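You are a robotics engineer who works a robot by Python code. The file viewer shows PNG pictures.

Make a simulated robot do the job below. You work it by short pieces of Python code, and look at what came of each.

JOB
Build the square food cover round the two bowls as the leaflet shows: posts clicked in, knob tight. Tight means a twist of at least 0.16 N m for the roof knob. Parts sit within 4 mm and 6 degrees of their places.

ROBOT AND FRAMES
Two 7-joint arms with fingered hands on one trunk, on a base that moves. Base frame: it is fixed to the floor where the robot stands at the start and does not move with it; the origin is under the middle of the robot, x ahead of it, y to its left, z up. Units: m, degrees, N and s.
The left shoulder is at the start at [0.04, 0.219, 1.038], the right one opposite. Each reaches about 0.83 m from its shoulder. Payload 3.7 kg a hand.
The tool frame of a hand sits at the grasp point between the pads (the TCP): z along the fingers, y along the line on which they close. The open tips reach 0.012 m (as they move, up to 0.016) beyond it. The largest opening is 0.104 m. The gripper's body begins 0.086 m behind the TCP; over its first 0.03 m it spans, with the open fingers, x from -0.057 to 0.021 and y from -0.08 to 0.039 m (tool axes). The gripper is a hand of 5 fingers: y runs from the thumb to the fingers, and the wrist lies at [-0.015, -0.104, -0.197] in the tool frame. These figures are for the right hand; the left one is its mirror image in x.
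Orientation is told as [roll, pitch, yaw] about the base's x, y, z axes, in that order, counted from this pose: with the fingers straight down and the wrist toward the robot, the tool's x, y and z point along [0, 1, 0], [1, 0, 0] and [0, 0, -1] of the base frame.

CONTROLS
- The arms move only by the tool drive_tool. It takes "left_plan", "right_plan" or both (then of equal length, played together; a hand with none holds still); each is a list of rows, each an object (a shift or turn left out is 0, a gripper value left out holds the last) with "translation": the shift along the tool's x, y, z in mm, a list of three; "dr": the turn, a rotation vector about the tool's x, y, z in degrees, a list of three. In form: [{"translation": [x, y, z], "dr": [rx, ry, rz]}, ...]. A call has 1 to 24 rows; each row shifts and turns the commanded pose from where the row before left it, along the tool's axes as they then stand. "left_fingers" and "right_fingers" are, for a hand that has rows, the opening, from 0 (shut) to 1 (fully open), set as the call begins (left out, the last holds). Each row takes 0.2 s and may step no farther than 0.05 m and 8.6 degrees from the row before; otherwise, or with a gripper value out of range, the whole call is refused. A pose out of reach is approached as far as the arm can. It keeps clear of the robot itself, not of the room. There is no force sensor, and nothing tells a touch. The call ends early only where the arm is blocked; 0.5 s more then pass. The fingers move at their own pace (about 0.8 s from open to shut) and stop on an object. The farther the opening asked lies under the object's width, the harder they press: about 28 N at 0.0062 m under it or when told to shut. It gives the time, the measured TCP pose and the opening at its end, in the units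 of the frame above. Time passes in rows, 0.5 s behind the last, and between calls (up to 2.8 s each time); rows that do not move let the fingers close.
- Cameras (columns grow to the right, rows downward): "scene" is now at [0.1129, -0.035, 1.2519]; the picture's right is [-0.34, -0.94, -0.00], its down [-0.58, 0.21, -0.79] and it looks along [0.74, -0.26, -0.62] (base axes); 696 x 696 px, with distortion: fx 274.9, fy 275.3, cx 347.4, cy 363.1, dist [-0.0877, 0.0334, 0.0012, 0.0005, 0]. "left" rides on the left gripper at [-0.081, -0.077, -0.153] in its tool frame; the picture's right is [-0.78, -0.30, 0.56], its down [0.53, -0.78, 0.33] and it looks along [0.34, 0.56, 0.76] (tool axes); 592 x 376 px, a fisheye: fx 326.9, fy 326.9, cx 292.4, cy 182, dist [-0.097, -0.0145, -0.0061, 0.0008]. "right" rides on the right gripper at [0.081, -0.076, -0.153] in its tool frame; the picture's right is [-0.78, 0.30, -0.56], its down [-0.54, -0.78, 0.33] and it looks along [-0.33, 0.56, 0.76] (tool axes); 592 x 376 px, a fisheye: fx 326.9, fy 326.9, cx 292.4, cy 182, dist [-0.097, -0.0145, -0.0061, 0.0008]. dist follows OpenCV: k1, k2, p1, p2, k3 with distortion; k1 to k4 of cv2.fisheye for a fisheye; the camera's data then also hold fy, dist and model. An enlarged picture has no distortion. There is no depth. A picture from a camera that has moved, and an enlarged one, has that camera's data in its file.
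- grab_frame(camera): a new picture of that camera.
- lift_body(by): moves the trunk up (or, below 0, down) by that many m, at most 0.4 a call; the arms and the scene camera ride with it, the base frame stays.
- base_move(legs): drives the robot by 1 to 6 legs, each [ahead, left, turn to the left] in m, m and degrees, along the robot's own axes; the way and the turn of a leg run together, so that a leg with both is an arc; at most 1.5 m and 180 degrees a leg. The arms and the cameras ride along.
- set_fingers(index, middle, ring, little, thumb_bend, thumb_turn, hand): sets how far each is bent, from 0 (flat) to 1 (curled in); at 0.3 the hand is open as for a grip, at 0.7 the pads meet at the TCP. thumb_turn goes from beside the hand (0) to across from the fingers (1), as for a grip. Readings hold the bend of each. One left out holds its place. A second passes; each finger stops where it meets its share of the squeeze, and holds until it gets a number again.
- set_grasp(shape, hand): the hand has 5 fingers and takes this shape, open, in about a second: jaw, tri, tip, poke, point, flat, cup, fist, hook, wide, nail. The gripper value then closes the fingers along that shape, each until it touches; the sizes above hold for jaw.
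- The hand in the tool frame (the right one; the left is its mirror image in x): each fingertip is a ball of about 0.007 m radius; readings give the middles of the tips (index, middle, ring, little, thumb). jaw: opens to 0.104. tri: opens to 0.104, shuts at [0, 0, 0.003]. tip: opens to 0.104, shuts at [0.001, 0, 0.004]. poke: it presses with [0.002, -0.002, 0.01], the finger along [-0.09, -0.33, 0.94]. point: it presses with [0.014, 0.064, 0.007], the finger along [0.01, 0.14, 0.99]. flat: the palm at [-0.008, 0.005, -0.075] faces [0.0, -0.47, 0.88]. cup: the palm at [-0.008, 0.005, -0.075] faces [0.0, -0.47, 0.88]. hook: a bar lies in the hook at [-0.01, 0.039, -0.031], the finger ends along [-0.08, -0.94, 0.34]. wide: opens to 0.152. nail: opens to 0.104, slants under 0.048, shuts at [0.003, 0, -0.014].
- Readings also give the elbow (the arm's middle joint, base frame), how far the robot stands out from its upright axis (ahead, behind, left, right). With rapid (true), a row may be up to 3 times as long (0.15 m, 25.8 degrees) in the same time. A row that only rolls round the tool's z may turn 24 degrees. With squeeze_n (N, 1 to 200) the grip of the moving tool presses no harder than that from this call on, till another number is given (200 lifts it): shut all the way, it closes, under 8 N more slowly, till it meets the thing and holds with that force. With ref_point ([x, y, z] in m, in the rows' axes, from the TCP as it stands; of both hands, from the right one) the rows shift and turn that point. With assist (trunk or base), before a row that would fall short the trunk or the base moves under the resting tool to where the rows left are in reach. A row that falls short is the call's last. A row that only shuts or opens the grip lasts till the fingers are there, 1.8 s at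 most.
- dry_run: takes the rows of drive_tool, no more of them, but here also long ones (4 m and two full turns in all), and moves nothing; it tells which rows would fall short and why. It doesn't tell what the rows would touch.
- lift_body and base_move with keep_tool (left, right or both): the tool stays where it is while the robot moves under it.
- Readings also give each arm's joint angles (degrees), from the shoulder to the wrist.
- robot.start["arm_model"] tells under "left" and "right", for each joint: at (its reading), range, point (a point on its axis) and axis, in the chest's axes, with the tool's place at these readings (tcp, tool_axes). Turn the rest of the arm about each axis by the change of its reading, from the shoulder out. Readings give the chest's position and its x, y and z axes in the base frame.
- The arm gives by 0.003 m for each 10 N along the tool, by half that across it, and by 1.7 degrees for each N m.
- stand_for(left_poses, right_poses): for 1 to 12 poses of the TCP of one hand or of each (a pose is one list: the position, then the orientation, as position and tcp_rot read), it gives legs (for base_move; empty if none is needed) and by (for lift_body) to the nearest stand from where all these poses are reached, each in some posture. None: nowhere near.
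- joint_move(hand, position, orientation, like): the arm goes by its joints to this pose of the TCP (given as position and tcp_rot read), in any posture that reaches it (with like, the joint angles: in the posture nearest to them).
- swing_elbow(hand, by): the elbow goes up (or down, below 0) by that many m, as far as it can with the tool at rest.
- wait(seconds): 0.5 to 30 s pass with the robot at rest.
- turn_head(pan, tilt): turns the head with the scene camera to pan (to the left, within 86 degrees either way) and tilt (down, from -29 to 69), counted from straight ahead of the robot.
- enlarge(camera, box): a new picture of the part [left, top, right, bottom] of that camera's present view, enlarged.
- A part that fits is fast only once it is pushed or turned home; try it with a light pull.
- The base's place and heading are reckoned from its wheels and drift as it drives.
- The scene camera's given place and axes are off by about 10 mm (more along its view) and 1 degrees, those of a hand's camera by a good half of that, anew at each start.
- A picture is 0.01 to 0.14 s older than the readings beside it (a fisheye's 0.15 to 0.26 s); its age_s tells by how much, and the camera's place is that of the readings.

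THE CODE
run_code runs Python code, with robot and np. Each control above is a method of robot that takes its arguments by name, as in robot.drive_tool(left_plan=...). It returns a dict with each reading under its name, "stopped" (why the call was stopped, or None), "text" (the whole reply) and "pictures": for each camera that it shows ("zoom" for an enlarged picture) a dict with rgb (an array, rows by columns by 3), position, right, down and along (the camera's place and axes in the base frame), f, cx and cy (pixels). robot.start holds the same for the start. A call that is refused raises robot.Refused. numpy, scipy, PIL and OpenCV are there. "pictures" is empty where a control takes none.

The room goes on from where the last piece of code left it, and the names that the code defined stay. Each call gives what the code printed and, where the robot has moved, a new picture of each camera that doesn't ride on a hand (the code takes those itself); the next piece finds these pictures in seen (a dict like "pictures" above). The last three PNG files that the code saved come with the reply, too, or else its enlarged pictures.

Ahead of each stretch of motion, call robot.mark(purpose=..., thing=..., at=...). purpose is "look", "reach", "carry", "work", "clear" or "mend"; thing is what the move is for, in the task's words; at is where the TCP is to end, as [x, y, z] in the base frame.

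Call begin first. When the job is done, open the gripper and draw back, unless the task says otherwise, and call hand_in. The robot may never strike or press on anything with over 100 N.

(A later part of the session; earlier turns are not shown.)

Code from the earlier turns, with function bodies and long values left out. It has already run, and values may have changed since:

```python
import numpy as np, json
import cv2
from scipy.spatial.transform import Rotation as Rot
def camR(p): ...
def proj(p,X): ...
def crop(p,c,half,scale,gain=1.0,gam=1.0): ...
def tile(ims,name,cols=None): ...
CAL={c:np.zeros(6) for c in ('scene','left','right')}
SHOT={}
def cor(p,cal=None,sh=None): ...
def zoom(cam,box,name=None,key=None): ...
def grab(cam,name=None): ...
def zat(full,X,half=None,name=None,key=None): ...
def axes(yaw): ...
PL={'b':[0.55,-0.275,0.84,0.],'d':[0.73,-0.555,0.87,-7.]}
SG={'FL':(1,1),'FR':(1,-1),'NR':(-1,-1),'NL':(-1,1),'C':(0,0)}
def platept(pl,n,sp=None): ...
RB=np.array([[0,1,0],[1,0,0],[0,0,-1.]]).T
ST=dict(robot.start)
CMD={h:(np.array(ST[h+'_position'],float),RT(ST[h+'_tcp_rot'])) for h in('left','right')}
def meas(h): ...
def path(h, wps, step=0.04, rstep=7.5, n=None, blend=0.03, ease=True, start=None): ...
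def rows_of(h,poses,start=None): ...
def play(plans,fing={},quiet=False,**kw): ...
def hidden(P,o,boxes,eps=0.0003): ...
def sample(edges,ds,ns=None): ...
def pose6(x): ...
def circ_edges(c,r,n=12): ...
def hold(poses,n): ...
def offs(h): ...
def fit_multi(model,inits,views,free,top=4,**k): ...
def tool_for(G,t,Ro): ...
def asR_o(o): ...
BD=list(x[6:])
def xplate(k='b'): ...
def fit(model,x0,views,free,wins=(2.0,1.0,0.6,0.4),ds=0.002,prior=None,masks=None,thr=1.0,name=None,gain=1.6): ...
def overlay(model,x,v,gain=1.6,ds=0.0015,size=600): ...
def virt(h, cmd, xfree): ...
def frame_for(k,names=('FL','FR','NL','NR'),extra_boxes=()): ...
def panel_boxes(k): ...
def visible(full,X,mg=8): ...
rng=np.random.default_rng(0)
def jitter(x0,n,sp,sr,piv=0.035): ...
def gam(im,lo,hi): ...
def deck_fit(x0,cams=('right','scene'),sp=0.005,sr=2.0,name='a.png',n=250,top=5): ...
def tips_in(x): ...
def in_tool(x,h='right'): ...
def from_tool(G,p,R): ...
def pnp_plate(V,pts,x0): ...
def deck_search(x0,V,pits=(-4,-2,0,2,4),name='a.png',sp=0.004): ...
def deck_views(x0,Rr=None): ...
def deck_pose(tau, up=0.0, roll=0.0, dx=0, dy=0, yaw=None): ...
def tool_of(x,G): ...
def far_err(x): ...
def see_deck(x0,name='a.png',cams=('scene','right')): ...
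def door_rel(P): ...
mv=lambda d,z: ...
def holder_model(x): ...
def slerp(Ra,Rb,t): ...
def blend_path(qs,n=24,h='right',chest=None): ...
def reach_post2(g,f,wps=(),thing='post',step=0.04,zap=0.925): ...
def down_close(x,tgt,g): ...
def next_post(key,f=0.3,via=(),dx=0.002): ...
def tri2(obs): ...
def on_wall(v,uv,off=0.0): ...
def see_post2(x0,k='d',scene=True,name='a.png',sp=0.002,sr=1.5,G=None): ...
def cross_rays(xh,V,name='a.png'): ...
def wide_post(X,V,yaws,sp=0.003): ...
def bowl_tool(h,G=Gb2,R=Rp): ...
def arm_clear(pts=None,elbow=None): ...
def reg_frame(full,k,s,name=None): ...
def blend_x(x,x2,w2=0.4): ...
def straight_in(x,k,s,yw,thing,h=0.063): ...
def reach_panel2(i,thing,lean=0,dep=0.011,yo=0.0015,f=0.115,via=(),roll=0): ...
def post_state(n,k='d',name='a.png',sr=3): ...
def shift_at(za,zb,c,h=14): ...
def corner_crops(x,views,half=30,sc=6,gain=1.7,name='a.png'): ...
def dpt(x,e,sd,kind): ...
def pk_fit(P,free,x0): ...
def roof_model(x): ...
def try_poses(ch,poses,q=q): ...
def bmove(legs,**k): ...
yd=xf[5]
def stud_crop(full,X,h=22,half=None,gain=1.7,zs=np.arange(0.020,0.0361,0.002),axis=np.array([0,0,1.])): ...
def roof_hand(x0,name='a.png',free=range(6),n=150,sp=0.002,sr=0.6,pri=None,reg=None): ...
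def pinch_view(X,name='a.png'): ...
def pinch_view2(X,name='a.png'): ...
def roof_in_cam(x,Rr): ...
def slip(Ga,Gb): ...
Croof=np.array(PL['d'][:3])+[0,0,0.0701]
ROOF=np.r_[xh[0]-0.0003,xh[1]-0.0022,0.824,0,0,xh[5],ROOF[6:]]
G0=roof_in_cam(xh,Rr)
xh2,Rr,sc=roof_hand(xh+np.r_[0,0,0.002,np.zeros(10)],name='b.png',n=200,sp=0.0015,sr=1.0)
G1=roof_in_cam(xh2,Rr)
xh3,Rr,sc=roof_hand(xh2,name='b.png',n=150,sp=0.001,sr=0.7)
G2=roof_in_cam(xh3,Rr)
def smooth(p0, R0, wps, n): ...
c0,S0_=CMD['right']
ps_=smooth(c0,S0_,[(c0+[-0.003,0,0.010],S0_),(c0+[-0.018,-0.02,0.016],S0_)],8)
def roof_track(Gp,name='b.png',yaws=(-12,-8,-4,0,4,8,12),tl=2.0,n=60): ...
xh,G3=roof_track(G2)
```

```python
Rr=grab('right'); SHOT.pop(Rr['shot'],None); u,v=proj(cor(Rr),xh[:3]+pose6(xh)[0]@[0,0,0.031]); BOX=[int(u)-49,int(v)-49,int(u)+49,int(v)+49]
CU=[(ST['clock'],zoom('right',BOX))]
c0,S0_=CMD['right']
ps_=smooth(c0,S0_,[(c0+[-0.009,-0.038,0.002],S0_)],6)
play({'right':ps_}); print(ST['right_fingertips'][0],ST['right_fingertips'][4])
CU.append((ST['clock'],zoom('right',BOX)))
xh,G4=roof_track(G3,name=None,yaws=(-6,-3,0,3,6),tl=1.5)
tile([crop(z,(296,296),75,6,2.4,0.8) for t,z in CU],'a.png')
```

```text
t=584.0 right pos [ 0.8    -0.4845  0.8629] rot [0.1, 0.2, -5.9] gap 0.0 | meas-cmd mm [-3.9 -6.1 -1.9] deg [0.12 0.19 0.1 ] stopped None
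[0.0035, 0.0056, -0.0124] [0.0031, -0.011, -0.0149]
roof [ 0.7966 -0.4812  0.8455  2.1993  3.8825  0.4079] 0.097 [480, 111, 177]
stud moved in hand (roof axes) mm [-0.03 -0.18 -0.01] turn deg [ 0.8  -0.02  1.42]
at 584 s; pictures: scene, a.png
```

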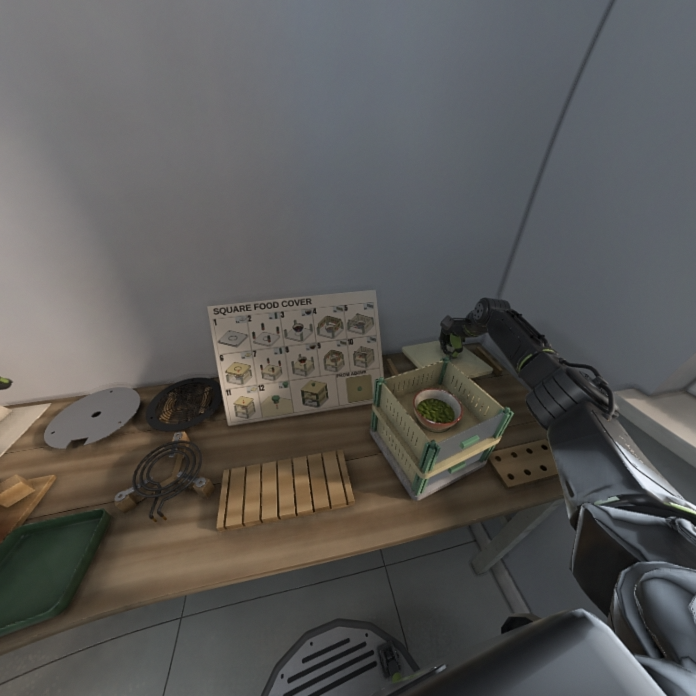

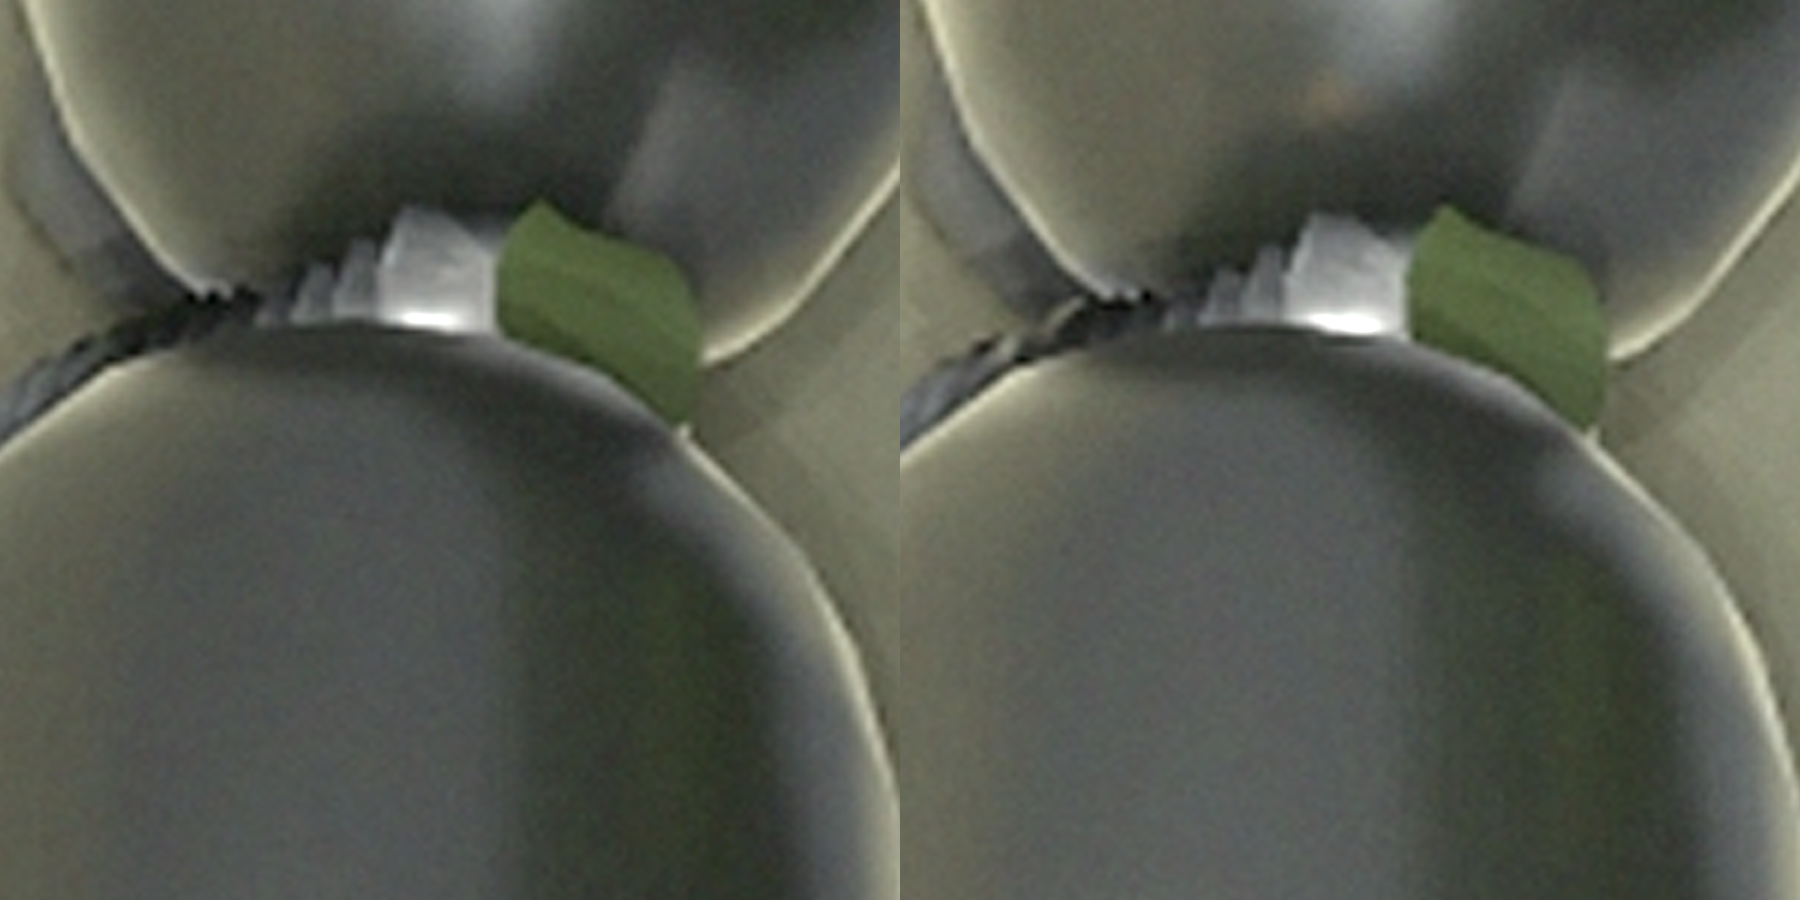

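```python
mj=lambda t:(lambda u:10*u**3-15*u**4+6*u**5)(np.clip(t,0,1))
c0,S0_=CMD['right']; p,R=meas('right')
xe=xh.copy(); xe[:3]-=[0.001,0.0024,0]; xe[3:6]-=[-0.3+1.2,-0.5,0]   # hand-camera bias; part of the roll is a swing
Ge=in_tool(xe); print(Ge[0])
pt,Rt=tool_for(Ge,np.r_[Croof[:2],0.9816+0.012],[0,0,yd-1.0]); ct=pt-np.array([-0.004,-0.0055,-0.0015]); St=offs('right')[1].T@Rt
print(ct,Rot.from_matrix(St@RB.T).as_euler('xyz',degrees=True))
zt=1.033; rv=Rot.from_matrix(St@S0_.T).as_rotvec(); ps_=[]
for i in range(1,23):
    t=0.2*i; xy=c0[:2]+(ct[:2]-c0[:2])*mj((t-1.2)/3.0); z=c0[2]+(zt-c0[2])*mj(t/2.2)+(ct[2]-zt)*mj((t-3.2)/1.2)
    ps_.append((np.r_[xy,z],Rot.from_rotvec(rv*mj((t-1.2)/2.6)).as_matrix()@S0_))
r=robot.dry_run(right_plan=rows_of('right',ps_)); print(r['text'])
if 'every row is in reach' in r['text']:
    play({'right':hold(ps_,1)}); print(ST['right_fingertips'][0],ST['right_fingertips'][4],ST['right_joint angles'])
    CU.append((ST['clock'],zoom('right',BOX))); Sx=grab('scene'); SHOT.pop(Sx['shot'],None)
    VS=[zat(Sx,Croof+d_) for d_ in ([-0.06,0.06,0],[-0.06,-0.07,0],[0.07,0.07,0])]
    xh,G5=roof_track(G4,name='b.png',yaws=(-6,-3,0,3,6),tl=1.5)
    tile([crop(z,(296,296),75,4,2.0,0.8) for t,z in CU],'a.png'); tile([np.clip(v['rgb']*1.3,0,255).astype(np.uint8) for v in VS],'c.png')
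```

```text
[ 0.0005 -0.0044  0.0174]
[ 0.5763 -0.2834  1.0128] [-0.829  -4.4892 -1.3206]
every row is in reach
right fingertips at the last pose, as now bent (base frame): [[0.574, -0.284, 1.025], [0.563, -0.297, 1.069], [0.56, -0.312, 1.077], [0.558, -0.324, 1.081], [0.558, -0.285, 1.025]]
t=588.6 right pos [ 0.5708 -0.2883  1.012 ] rot [-0.8, -4.3, -1.5] gap 0.0 | meas-cmd mm [-5.5 -4.9 -0.8] deg [ 0.03  0.19 -0.18] stopped None
[0.0034, 0.0045, -0.0136] [0.0031, -0.011, -0.0149] [70.1, 83.9, -54.6, 130.7, 67.6, -75.6, 48.5]
roof [ 0.5703 -0.2843  0.9935  3.3306 -0.6894  5.5098] 0.101 [570, 114, 180]
stud moved in hand (roof axes) mm [-0.13 -0.28 -0.23] turn deg [ 2.6  -0.25  0.71]
at 589 s; pictures: scene, b.png, a.png
```

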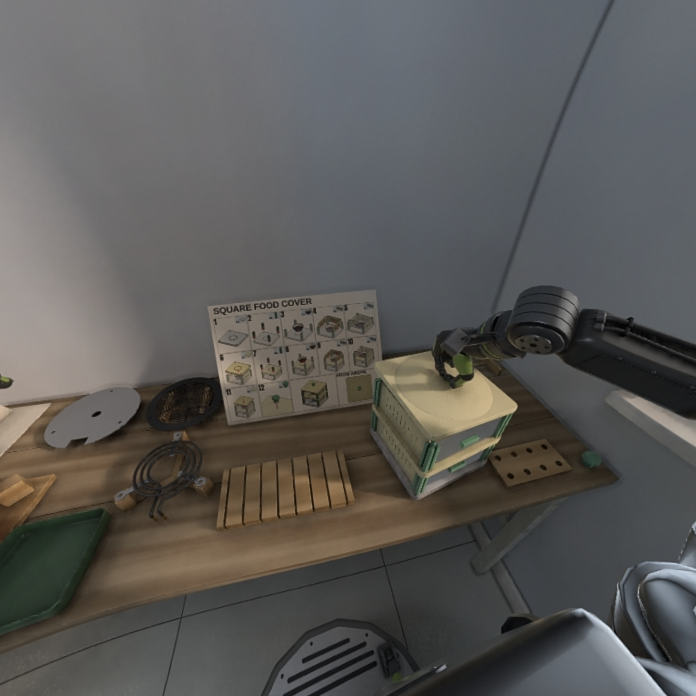

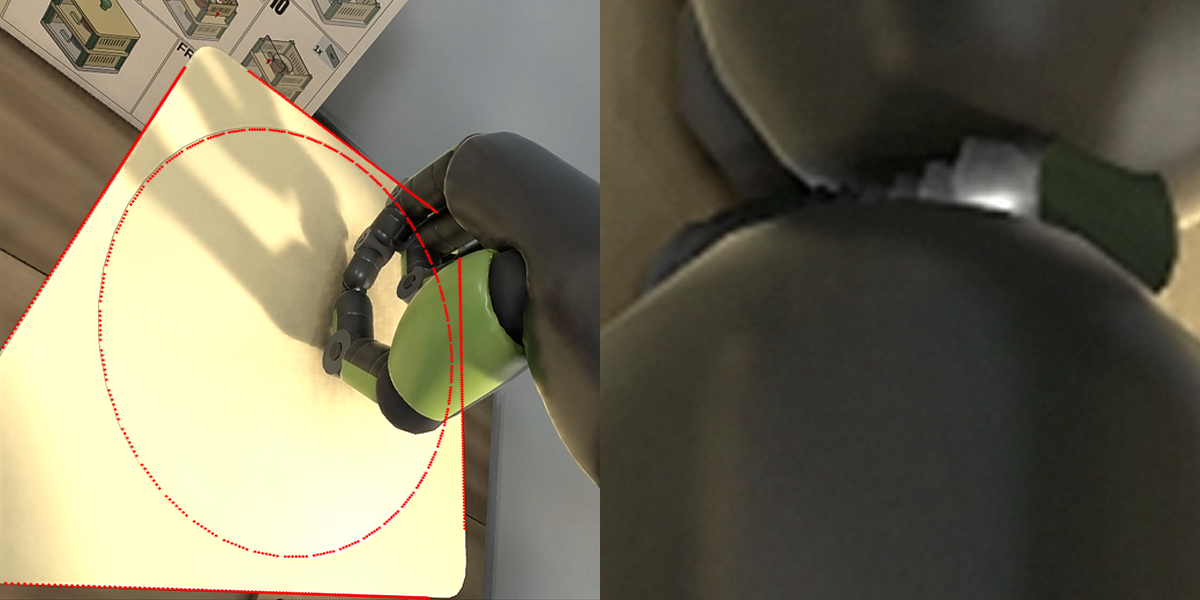

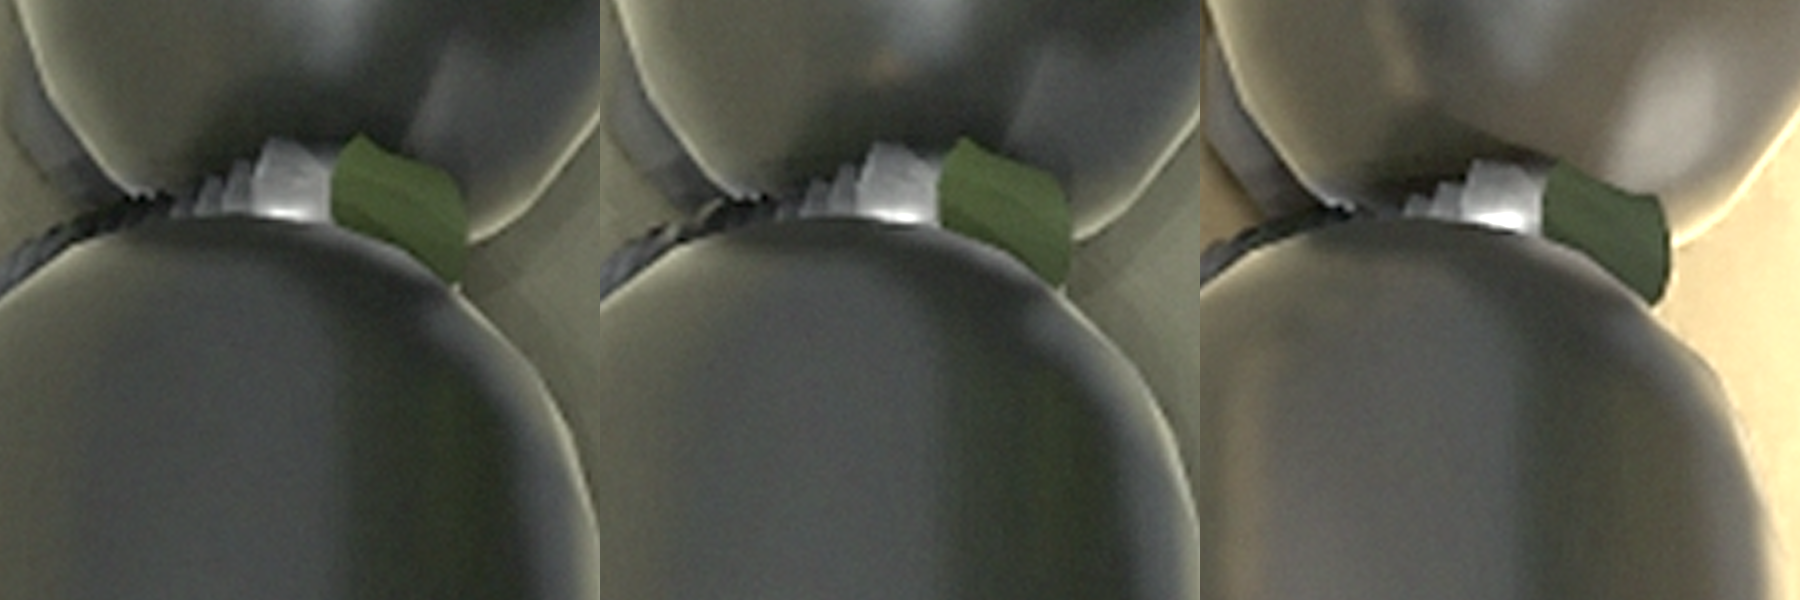

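```python
def roof_rel(x,pr=True):
    Ro,t=pose6(x); e1,e2=axes(yd); o={}
    for n in('FL','FR','NL','NR'):
        s=SG[n]; P=t+Ro@[s[0]*BD[0]/2,s[1]*BD[0]/2,0]; d=P-np.r_[platept(PL['d'],n)[:2],0.9747]; o[n]=np.array([d@e1,d@e2,d[2]])*1e3
    if pr: print('holes rel. rib tops mm:',' '.join(f'{n} {v.round(1)}' for n,v in o.items()),'| rpy',x[3:6].round(2))
    return o
def see_roof(x0,name='a.png',pri_s=0.002,pri_r=0.6):
    S=grab('scene'); SHOT.pop(S['shot'],None); Ro,t=pose6(x0)
    zl=min(v[2] for v in roof_rel(x0,False).values())*1e-3
    fm=frame_for('d',names=('NL','NR','FL'),extra_boxes=panel_boxes('d')+[((-0.1,-0.1,0.0701+max(zl,0)),(0.1,0.1,0.1))])
    V=[zat(S,platept(PL['d'],n)+[0,0,0.04]) for n in('NL','NR','FL')]; xf0=xplate('d')[:6]
    x,info=fit(fm,xf0,V,range(6),wins=(1.5,1,0.6,0.4),prior=lambda z:np.concatenate([(z[:3]-xf0[:3])/0.003*0.5,(z[3:6]-xf0[3:6])/0.15*0.5]))
    Ra,ta=pose6(x); Rb,tb=pose6(xf0); dR=Rb@Ra.T; v=V[0]; q=cor(v); Rn=dR@camR(q); pn=dR@(q['position']-ta)+tb; R=camR(v)
    SHOT[v['shot']]=np.concatenate([Rot.from_matrix(R.T@Rn).as_rotvec(),R.T@(pn-v['position'])])-CAL[v['cam']]
    print('reg seen-ref mm',((ta-tb)*1e3).round(1),(x[3:6]-xf0[3:6]).round(2),info['med'],info['n'])
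    V2=V+[zat(S,t+Ro@[0.03,-0.02,0.01])]
    xs,info=fit_multi(roof_model,jitter(x0,200,0.0015,0.5,0.028),V2,range(6),wins=(2,1,0.6,0.4),thr=0.8,top=4,prior=lambda z:np.r_[(z[:3]-x0[:3])/pri_s*0.5,(z[3:6]-x0[3:6])/pri_r*0.5]); print('scene',xs[:6],info['med'],info['sd']); roof_rel(xs)
    if name: tile([overlay(roof_model,xs,v,1.2) for v in V2[:3]]+[overlay(fm,xf0,v,1.3) for v in V],name,3)
    return xs,V2
x0=xh.copy(); x0[:3]-=[0.001,0.0024,0]; roof_rel(x0)
xs,V2=see_roof(x0)
```

```text
holes rel. rib tops mm: FL [ 0.9  1.  24.9] FR [-0.4  1.3 14.8] NL [ 0.9  2.5 22.8] NR [-0.4  2.8 12.7] | rpy [ 3.33 -0.69  5.51]
reg seen-ref mm [-0.5  0.6  1.2] [-0.02 -0.08  0.05] 0.104 [716, 356, 365]
scene [ 0.5671 -0.2827  0.9963  3.9427  0.173   3.8622] 0.126 [0.0001 0.0001 0.0001 0.022  0.0196 0.0182]
holes rel. rib tops mm: FL [ 1.6  2.6 27.3] FR [-4.9  3.2 15.4] NL [ 1.7  9.1 27.8] NR [-4.8  9.7 15.9] | rpy [3.94 0.17 3.86]
at 589 s; pictures: a.png
```

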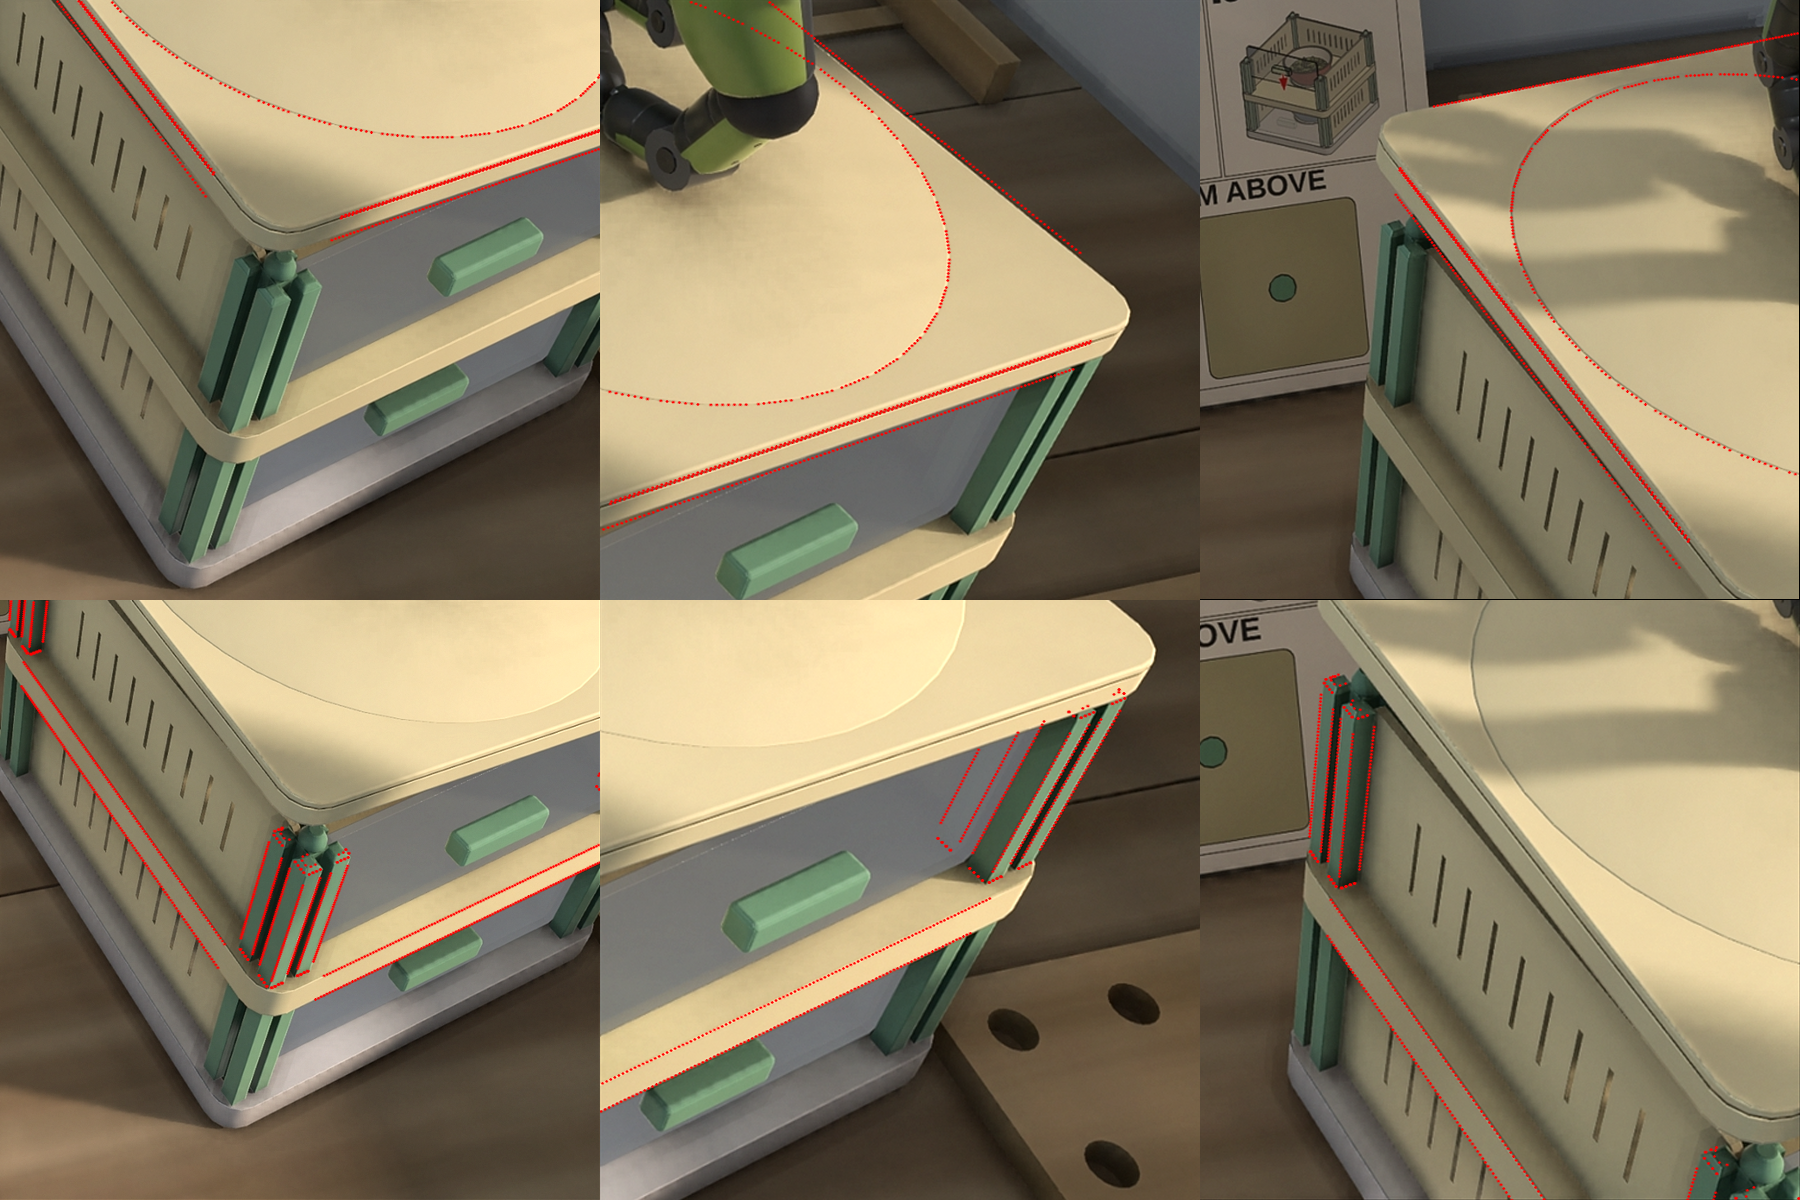

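```python
def roof_model2(x):
    # 6 side, 7 seam height, 8 top of plate, 9 dome radius, 10 top inset
    a,t1,t2,rd,ins=x[6]/2,x[7],x[8],x[9],x[10]; c=a-0.013; E=[]; A=lambda *v:np.array(v,float)
    for sg in(1,-1):
        for z,b in((0,a),(t1,a),(t2,a-ins)): E+=[(A(sg*b,-c,z),A(sg*b,c,z)),(A(-c,sg*b,z),A(c,sg*b,z))]
    E+=circ_edges((0,0,t2),rd,64)
    return (*pose6(x),E,[((-a,-a,0),(a,a,t1)),((-a+ins,-a+ins,0),(a-ins,a-ins,t2))])
best=None
for t2 in (0.0115,0.0125,0.0135):
    xi=np.r_[xs[:6],0.2,0.0098,t2,0.091,0.0005]; xi[2]-=0.001
    x,info=fit_multi(roof_model2,jitter(xi,150,0.001,0.4,0.01),V2,[0,1,2,3,4,5,7,8,9],wins=(1,0.6,0.4,0.3),thr=0.8,top=3); print(x,info['med'],info['score'])
    if best is None or info['score']>best[0]: best=(info['score'],x)
xs2=best[1]; roof_rel(xs2)
Ro,t=pose6(xs2); ims=[]
for v,P in((V2[0],[-0.085,0.085,0.005]),(V2[1],[-0.085,-0.085,0.005]),(V2[2],[0.085,0.085,0.005])):
    c=proj(cor(v),t+Ro@P); im=np.ascontiguousarray(crop(v,c,75,4,1.1)); R_,t_,E,B=roof_model2(xs2); Pp,_,_=sample(E,0.002); W=Pp@R_.T+t_; vis=~hidden(Pp,R_.T@(cor(v)['position']-t_),B)
    for u in (proj(cor(v),W[vis])-c+75)*4: cv2.circle(im,(int(u[0]*16),int(u[1]*16)),16,(255,0,0),-1,cv2.LINE_AA,4)
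    ims.append(im)
tile(ims,'a.png')
```

```text
[ 0.5656 -0.2813  0.9987  3.9577  0.2233  3.8264  0.2     0.0092  0.0096  0.0904  0.0005] 0.062 0.329
[ 0.5656 -0.2813  0.9983  3.9504  0.2236  3.8218  0.2     0.0096  0.01    0.0904  0.0005] 0.064 0.325
[ 0.5655 -0.2812  0.9972  3.9838  0.2295  3.8363  0.2     0.0107  0.0111  0.0905  0.0005] 0.065 0.325
holes rel. rib tops mm: FL [ 0.3  4.  29.6] FR [-6.3  4.6 17.6] NL [ 0.5 10.6 30.3] NR [-6.2 11.2 18.3] | rpy [3.96 0.22 3.83]
at 589 s; pictures: a.png
```

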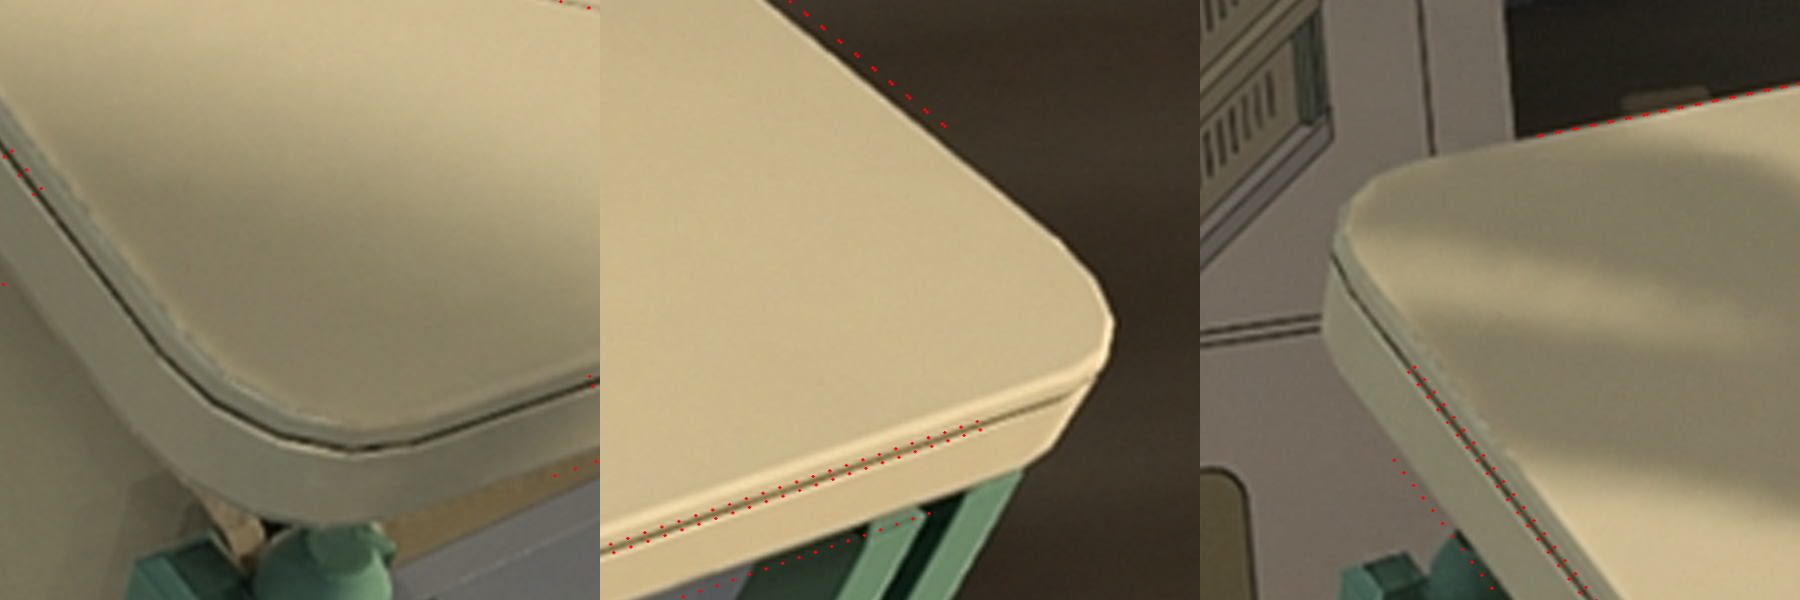

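```python
RD=[0.2,0.008,0.0103,0.091,0.0007]
def roof_corners(x,V,name='a.png',half=75):
    Ro,t=pose6(x); ims=[]
    for v,P in((V[0],[-0.08,0.08,0.005]),(V[1],[-0.08,-0.08,0.005]),(V[2],[0.08,0.08,0.005])):
        c=proj(cor(v),t+Ro@P); sc=300/half; im=np.ascontiguousarray(crop(v,c,half,sc,1.1)); R_,t_,E,B=roof_model2(x); Pp,_,_=sample(E,0.002); W=Pp@R_.T+t_; vis=~hidden(Pp,R_.T@(cor(v)['position']-t_),B)
        for u in (proj(cor(v),W[vis])-c+half)*sc: cv2.circle(im,(int(u[0]*16),int(u[1]*16)),16,(255,0,0),-1,cv2.LINE_AA,4)
        ims.append(im)
    tile(ims,name)
xi=np.r_[xs[:6],RD]; xi[:3]=[0.5685,-0.2845,0.9945]
x,info=fit_multi(roof_model2,jitter(xi,600,0.0015,0.5,0.01),V2,range(6),wins=(1.5,1,0.6,0.4,0.3),thr=0.8,top=8); print(x,info['med'],info['score']); roof_rel(x)
x2,info=fit(roof_model2,x,V2,[0,1,2,3,4,5,7,8,9],wins=(0.6,0.4,0.3),thr=0.8); print(x2,info['med']); roof_rel(x2)
roof_corners(x,V2,half=100)
```

```text
[ 0.5692 -0.2842  0.9946  4.1989 -0.1008  4.0291  0.2     0.008   0.0103  0.091   0.0007] 0.133 0.247
holes rel. rib tops mm: FL [ 3.3  1.1 26.4] FR [-2.7  1.6 13.6] NL [ 3.4  7.  26.1] NR [-2.6  7.6 13.3] | rpy [ 4.2  -0.1   4.03]
[ 0.5696 -0.2846  0.9938  4.248  -0.0632  4.0078  0.2     0.0078  0.0107  0.0918  0.0007] 0.059
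holes rel. rib tops mm: FL [ 3.7  0.6 25.6] FR [-2.3  1.2 12.7] NL [ 3.8  6.6 25.4] NR [-2.2  7.2 12.6] | rpy [ 4.25 -0.06  4.01]
at 589 s; pictures: a.png
```

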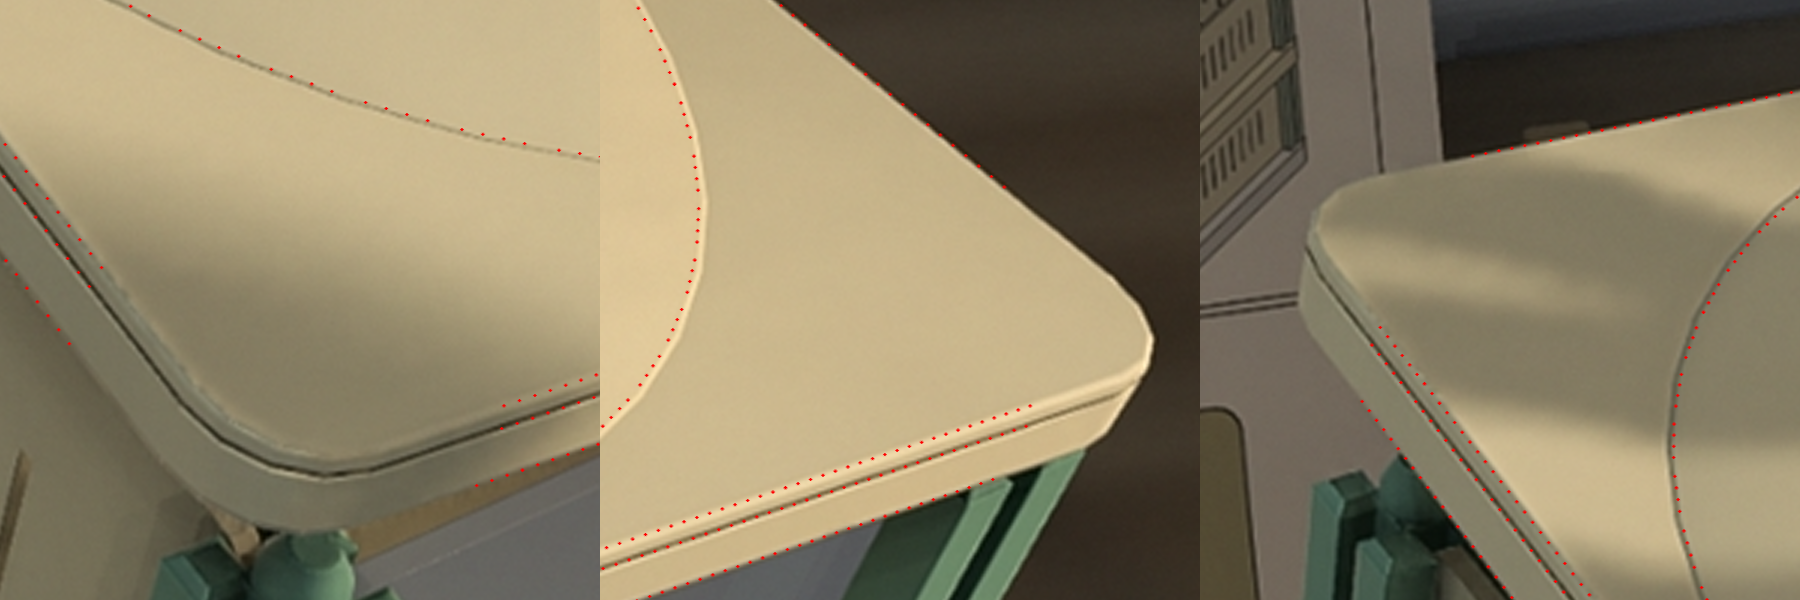

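```python
RD=[0.2,0.0078,0.0107,0.0918,0.0007]; xs=x2.copy()
def roof_hand2(x0,name=None,n=100,sp=0.001,sr=0.6):
    Rr=grab('right'); SHOT.pop(Rr['shot'],None); Ro,t=pose6(x0)
    V=[zat(Rr,t+Ro@[0,0,0.02],185)]+[zat(Rr,t+Ro@[sx*0.08,0.085,0.01],75) for sx in(1,-1) if visible(Rr,t+Ro@[sx*0.08,0.085,0.01])]
    x,info=fit_multi(roof_model2,jitter(np.r_[x0[:6],RD],n,sp,sr,0.028),V,range(6),wins=(2,1,0.6,0.4),thr=0.8,top=5); print('hand',x[:6],info['med'],info['score'],'age',Rr['age_s'])
    if name: tile([overlay(roof_model2,x,v,1.0) for v in V],name)
    return x,Rr
xh2,Rr=roof_hand2(xh,'a.png'); roof_rel(xh2)
S=grab('scene'); print(S['age_s']); V3=[zat(S,platept(PL['d'],n)+[0,0,0.04]) for n in('NL','NR','FL')]+[zat(S,xs[:3]+[0.03,-0.02,0.01])]
x3,info=fit_multi(roof_model2,jitter(xs,100,0.001,0.5,0.01),V3,range(6),wins=(1,0.6,0.4,0.3),thr=0.8,top=4); print(x3[:6],info['med']); roof_rel(x3)
print(Rot.from_matrix(meas('right')[1]).as_rotvec(), [v['age_s'] for v in V2+V3])
```

```text
hand [ 0.5701 -0.2841  0.9943  3.8167 -0.2154  5.5257] 0.142 0.288 age 0.225
holes rel. rib tops mm: FL [ 2.   3.5 25.7] FR [ 0.6  3.9 14.1] NL [ 2.   4.9 25. ] NR [ 0.6  5.3 13.4] | rpy [ 3.82 -0.22  5.53]
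0.041
[ 0.5697 -0.2847  0.9937  4.2292 -0.0716  4.0028] 0.053
holes rel. rib tops mm: FL [ 3.8  0.5 25.5] FR [-2.3  1.1 12.7] NL [ 3.9  6.6 25.3] NR [-2.2  7.1 12.5] | rpy [ 4.23 -0.07  4.  ]
[2.2049 2.1468 0.0652] [0.041, 0.041, 0.041, 0.041, 0.041, 0.041, 0.041, 0.041]
at 589 s; pictures: a.png
```

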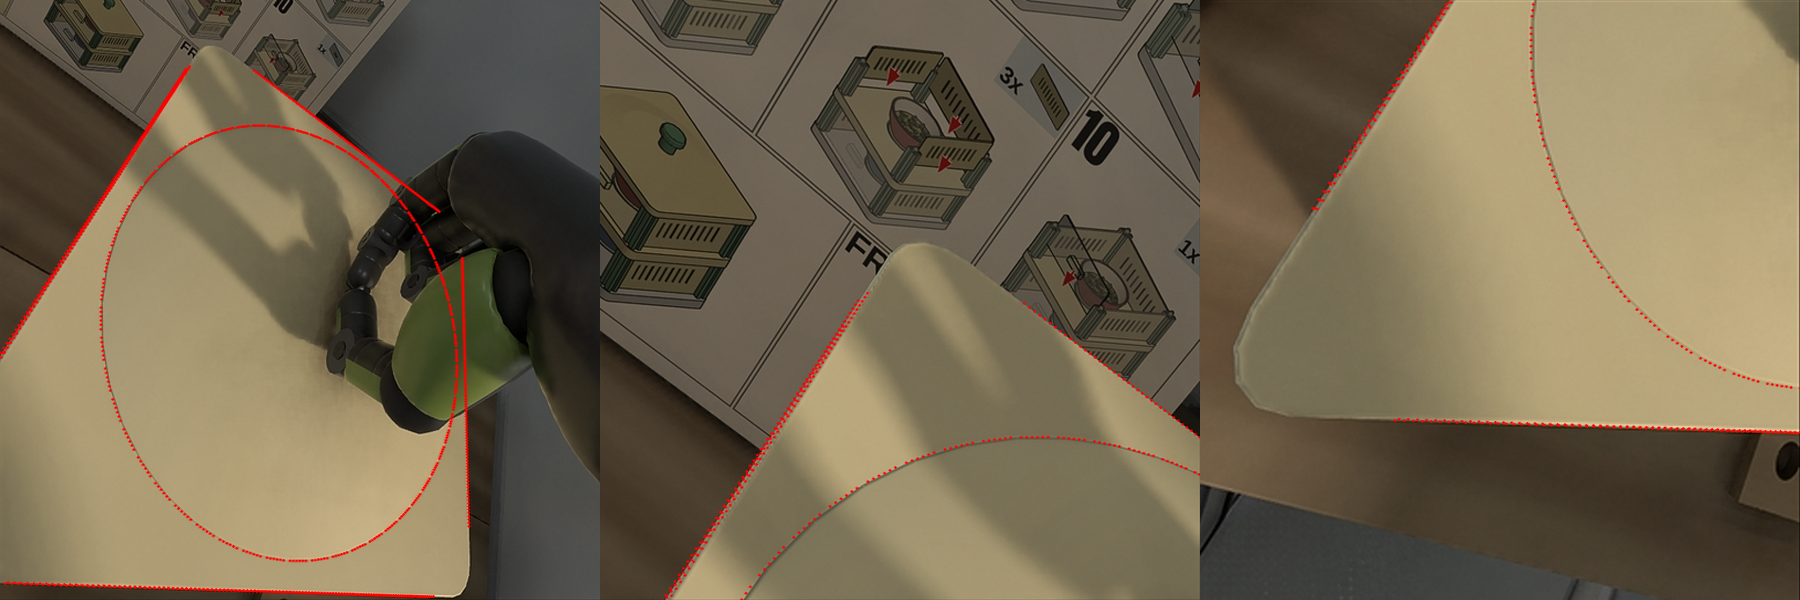

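```python
xe=np.r_[(xs[:3]+xh2[:3])/2,4.2+0.5,-0.1,4.7]
Gv=virt('right',CMD['right'],xe); c0,S0_=CMD['right']
w=tool_for(Gv,np.r_[Croof[:2],0.9816+0.0035],[0,0,yd])
ps_=smooth(c0,S0_,[w],6); print(c0,w[0])
play({'right':hold(ps_,1)}); print(ST['right_fingertips'][0],ST['right_fingertips'][4])
def see_roof2(x0,name='a.png',sr=1.0):
    S=grab('scene'); SHOT.pop(S['shot'],None); x0=np.r_[x0[:6],RD]
    V=[zat(S,platept(PL['d'],n)+[0,0,0.04]) for n in('NL','NR','FL')]+[zat(S,x0[:3]+[0.03,-0.02,0.01])]
    fm=frame_for('d',names=('NL','NR','FL'),extra_boxes=panel_boxes('d')+[((-0.1,-0.1,max(0.0701,x0[2]-0.9046-0.004)),(0.1,0.1,0.1))]); xf0=xplate('d')[:6]
    x,info=fit(fm,xf0,V[:3],range(6),wins=(1.5,1,0.6,0.4),prior=lambda z:np.concatenate([(z[:3]-xf0[:3])/0.003*0.5,(z[3:6]-xf0[3:6])/0.15*0.5]))
    Ra,ta=pose6(x); Rb,tb=pose6(xf0); dR=Rb@Ra.T; v=V[0]; q=cor(v); Rn=dR@camR(q); pn=dR@(q['position']-ta)+tb; R=camR(v)
    print('reg seen-ref mm',((ta-tb)*1e3).round(1),(x[3:6]-xf0[3:6]).round(2),info['med'])
    xs,info=fit_multi(roof_model2,jitter(x0,500,0.0015,sr,0.02),V,range(6),wins=(2,1,0.6,0.4,0.3),thr=0.8,top=8); 
    xs,info=fit_multi(roof_model2,jitter(xs,150,0.001,0.3,0.01),V,range(6),wins=(1,0.6,0.4,0.3),thr=0.8,top=4); print('scene',xs[:6],info['med'],info['score']); roof_rel(xs)
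    if name: roof_corners(xs,V,name,half=110)
    return xs,V
xp=np.r_[Croof[:2],0.985,0,0,yd]
xs,V2=see_roof2(xp); xh2,Rr=roof_hand2(xs,n=200,sr=1.0); roof_rel(xh2)
CU.append((ST['clock'],zoom('right',BOX))); tile([crop(z,(296,296),75,4,2.0,0.8) for t,z in CU[-3:]],'b.png')
```

```text
[ 0.5763 -0.2834  1.0128] [ 0.5756 -0.286   1.0038]
t=590.1 right pos [ 0.57   -0.2919  1.0029] rot [-5.4, -5.1, 0.3] gap 0.0 | meas-cmd mm [-5.6 -5.9 -0.9] deg [ 0.13 -0.23 -0.05] stopped None
[0.0034, 0.0045, -0.0136] [0.0033, -0.0114, -0.0134]
reg seen-ref mm [-0.5  0.6  1.2] [ 0.   -0.06  0.05] 0.098
scene [ 0.5677 -0.2875  0.9851  0.6597 -0.5827  5.7052] 0.056 0.362
holes rel. rib tops mm: FL [-1.   0.8 12.3] FR [-1.9  0.8 10.3] NL [-1.   1.7 10.5] NR [-1.8  1.7  8.5] | rpy [ 0.66 -0.58  5.71]
hand [ 0.5685 -0.2865  0.983   0.0732 -0.7577  5.6653] 0.155 0.304 age 0.219
holes rel. rib tops mm: FL [-0.1  1.6  9.6] FR [-1.1  1.6  9.3] NL [-0.   2.6  7.3] NR [-1.1  2.6  7. ] | rpy [ 0.07 -0.76  5.67]
at 590 s; pictures: scene, a.png, b.png
```

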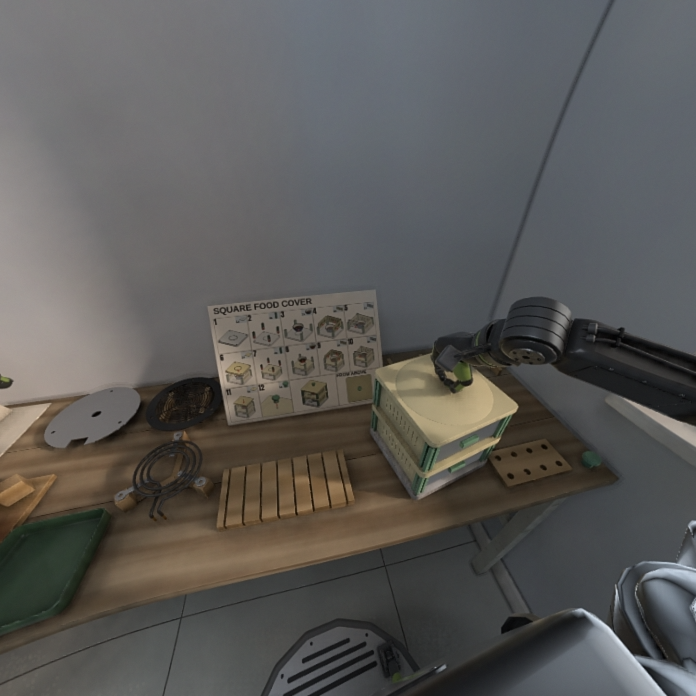

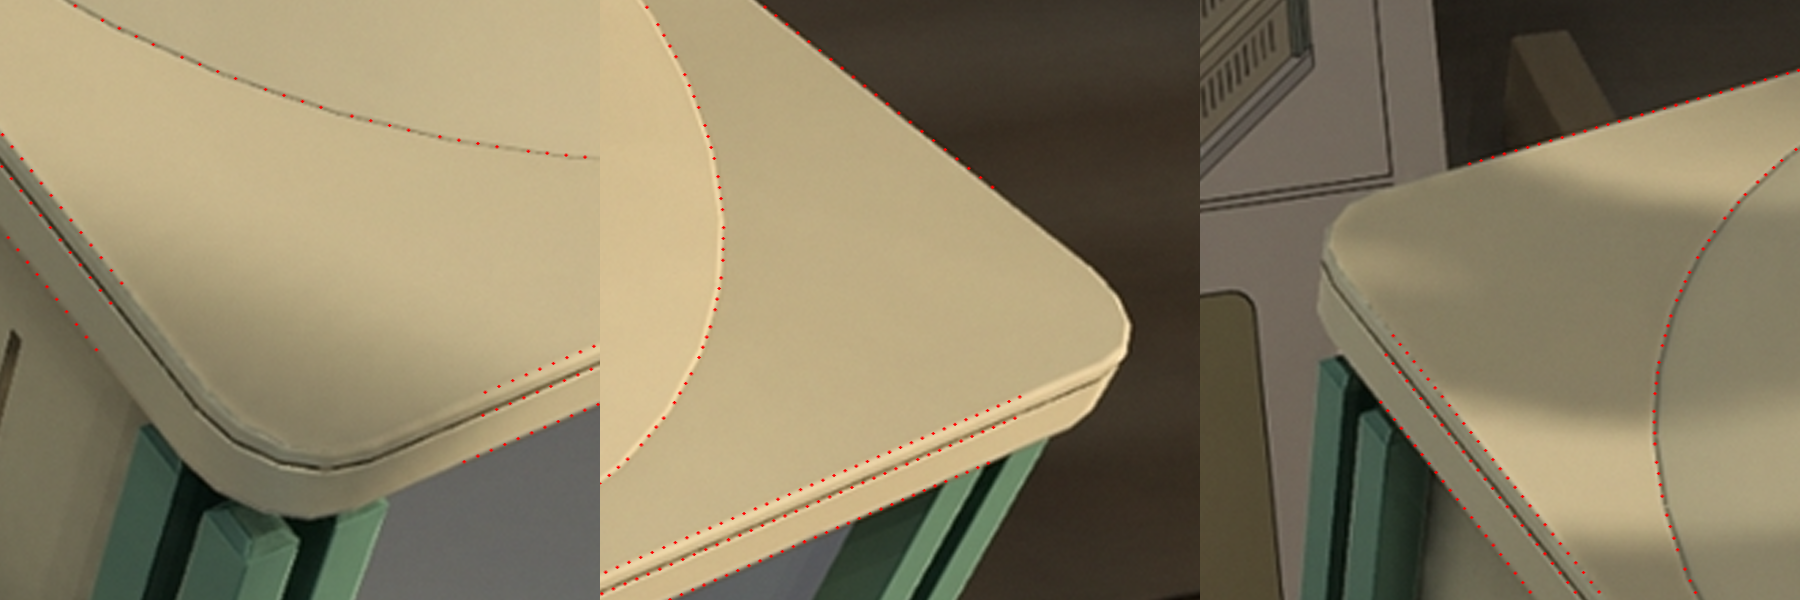

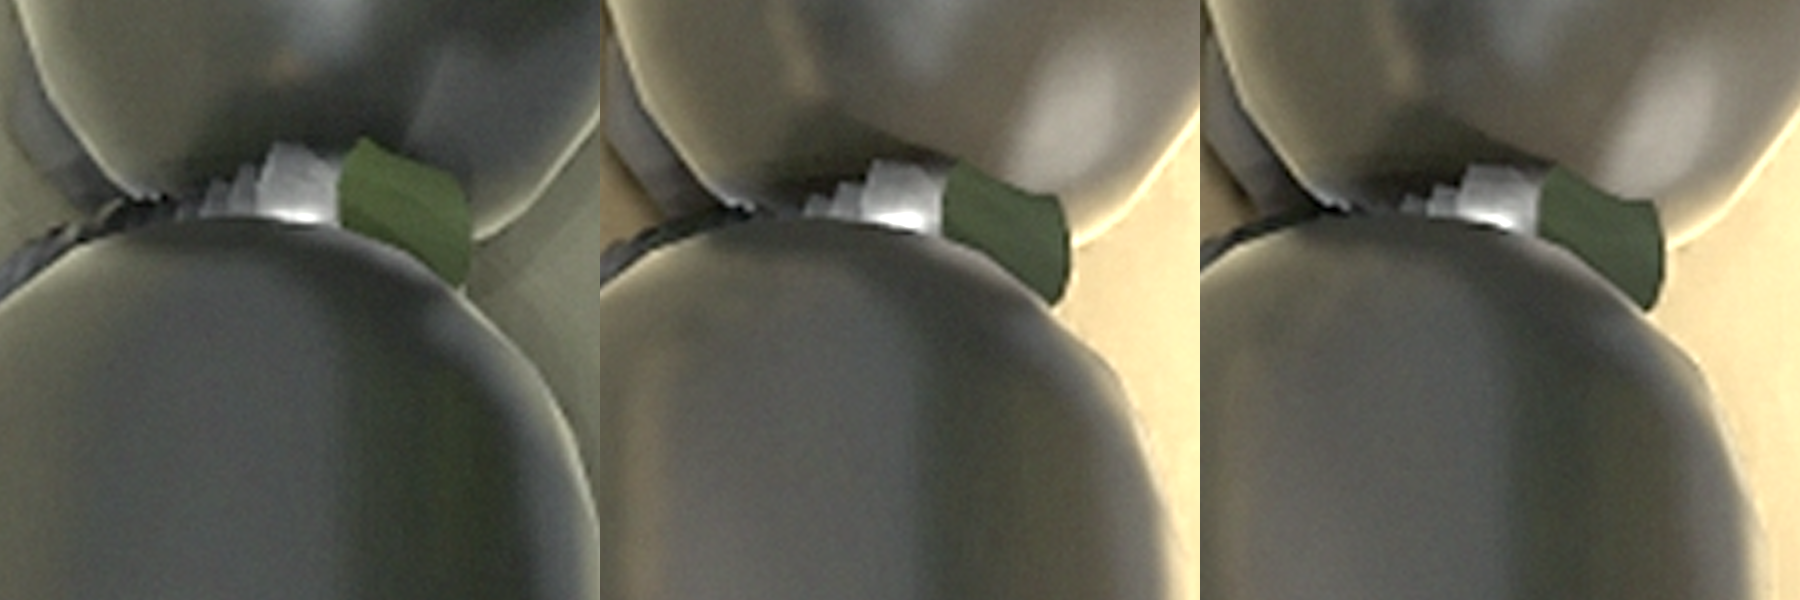

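```python
c0,S0_=CMD['right']; e1,e2=axes(yd); d=e1*0.0009-e2*0.0010; o0=offs('right')[0].copy()
ps_=[(c0+d*min(1,(i+1)/2)+[0,0,-z],S0_) for i,z in enumerate((0.001,0.003,0.0055,0.008,0.0105))]
play({'right':hold(ps_,1)}); print('give',((offs('right')[0]-o0)*1e3).round(1),ST['right_fingertips'][0],ST['right_fingertips'][4])
xs,V2=see_roof2(np.r_[Croof[:2],0.977,0,0,yd],sr=0.6)
```

```text
t=591.4 right pos [ 0.5713 -0.2916  0.9923] rot [-5.4, -5.2, 0.3] gap 0.0 | meas-cmd mm [-5.3 -4.7 -1. ] deg [ 0.13 -0.33 -0.05] stopped None
give [ 0.3  1.2 -0.1] [0.0041, 0.0035, -0.014] [0.0033, -0.0114, -0.0134]
reg seen-ref mm [-0.5  0.7  1.3] [ 0.06 -0.    0.04] 0.094
scene [ 0.5689 -0.2877  0.9757 -0.0221  0.1019  5.8533] 0.055 0.379
holes rel. rib tops mm: FL [-0.   0.7  0.8] FR [-0.5  0.7  0.9] NL [-0.   1.2  1.1] NR [-0.4  1.2  1.2] | rpy [-0.02  0.1   5.85]
at 591 s; pictures: scene, a.png
```

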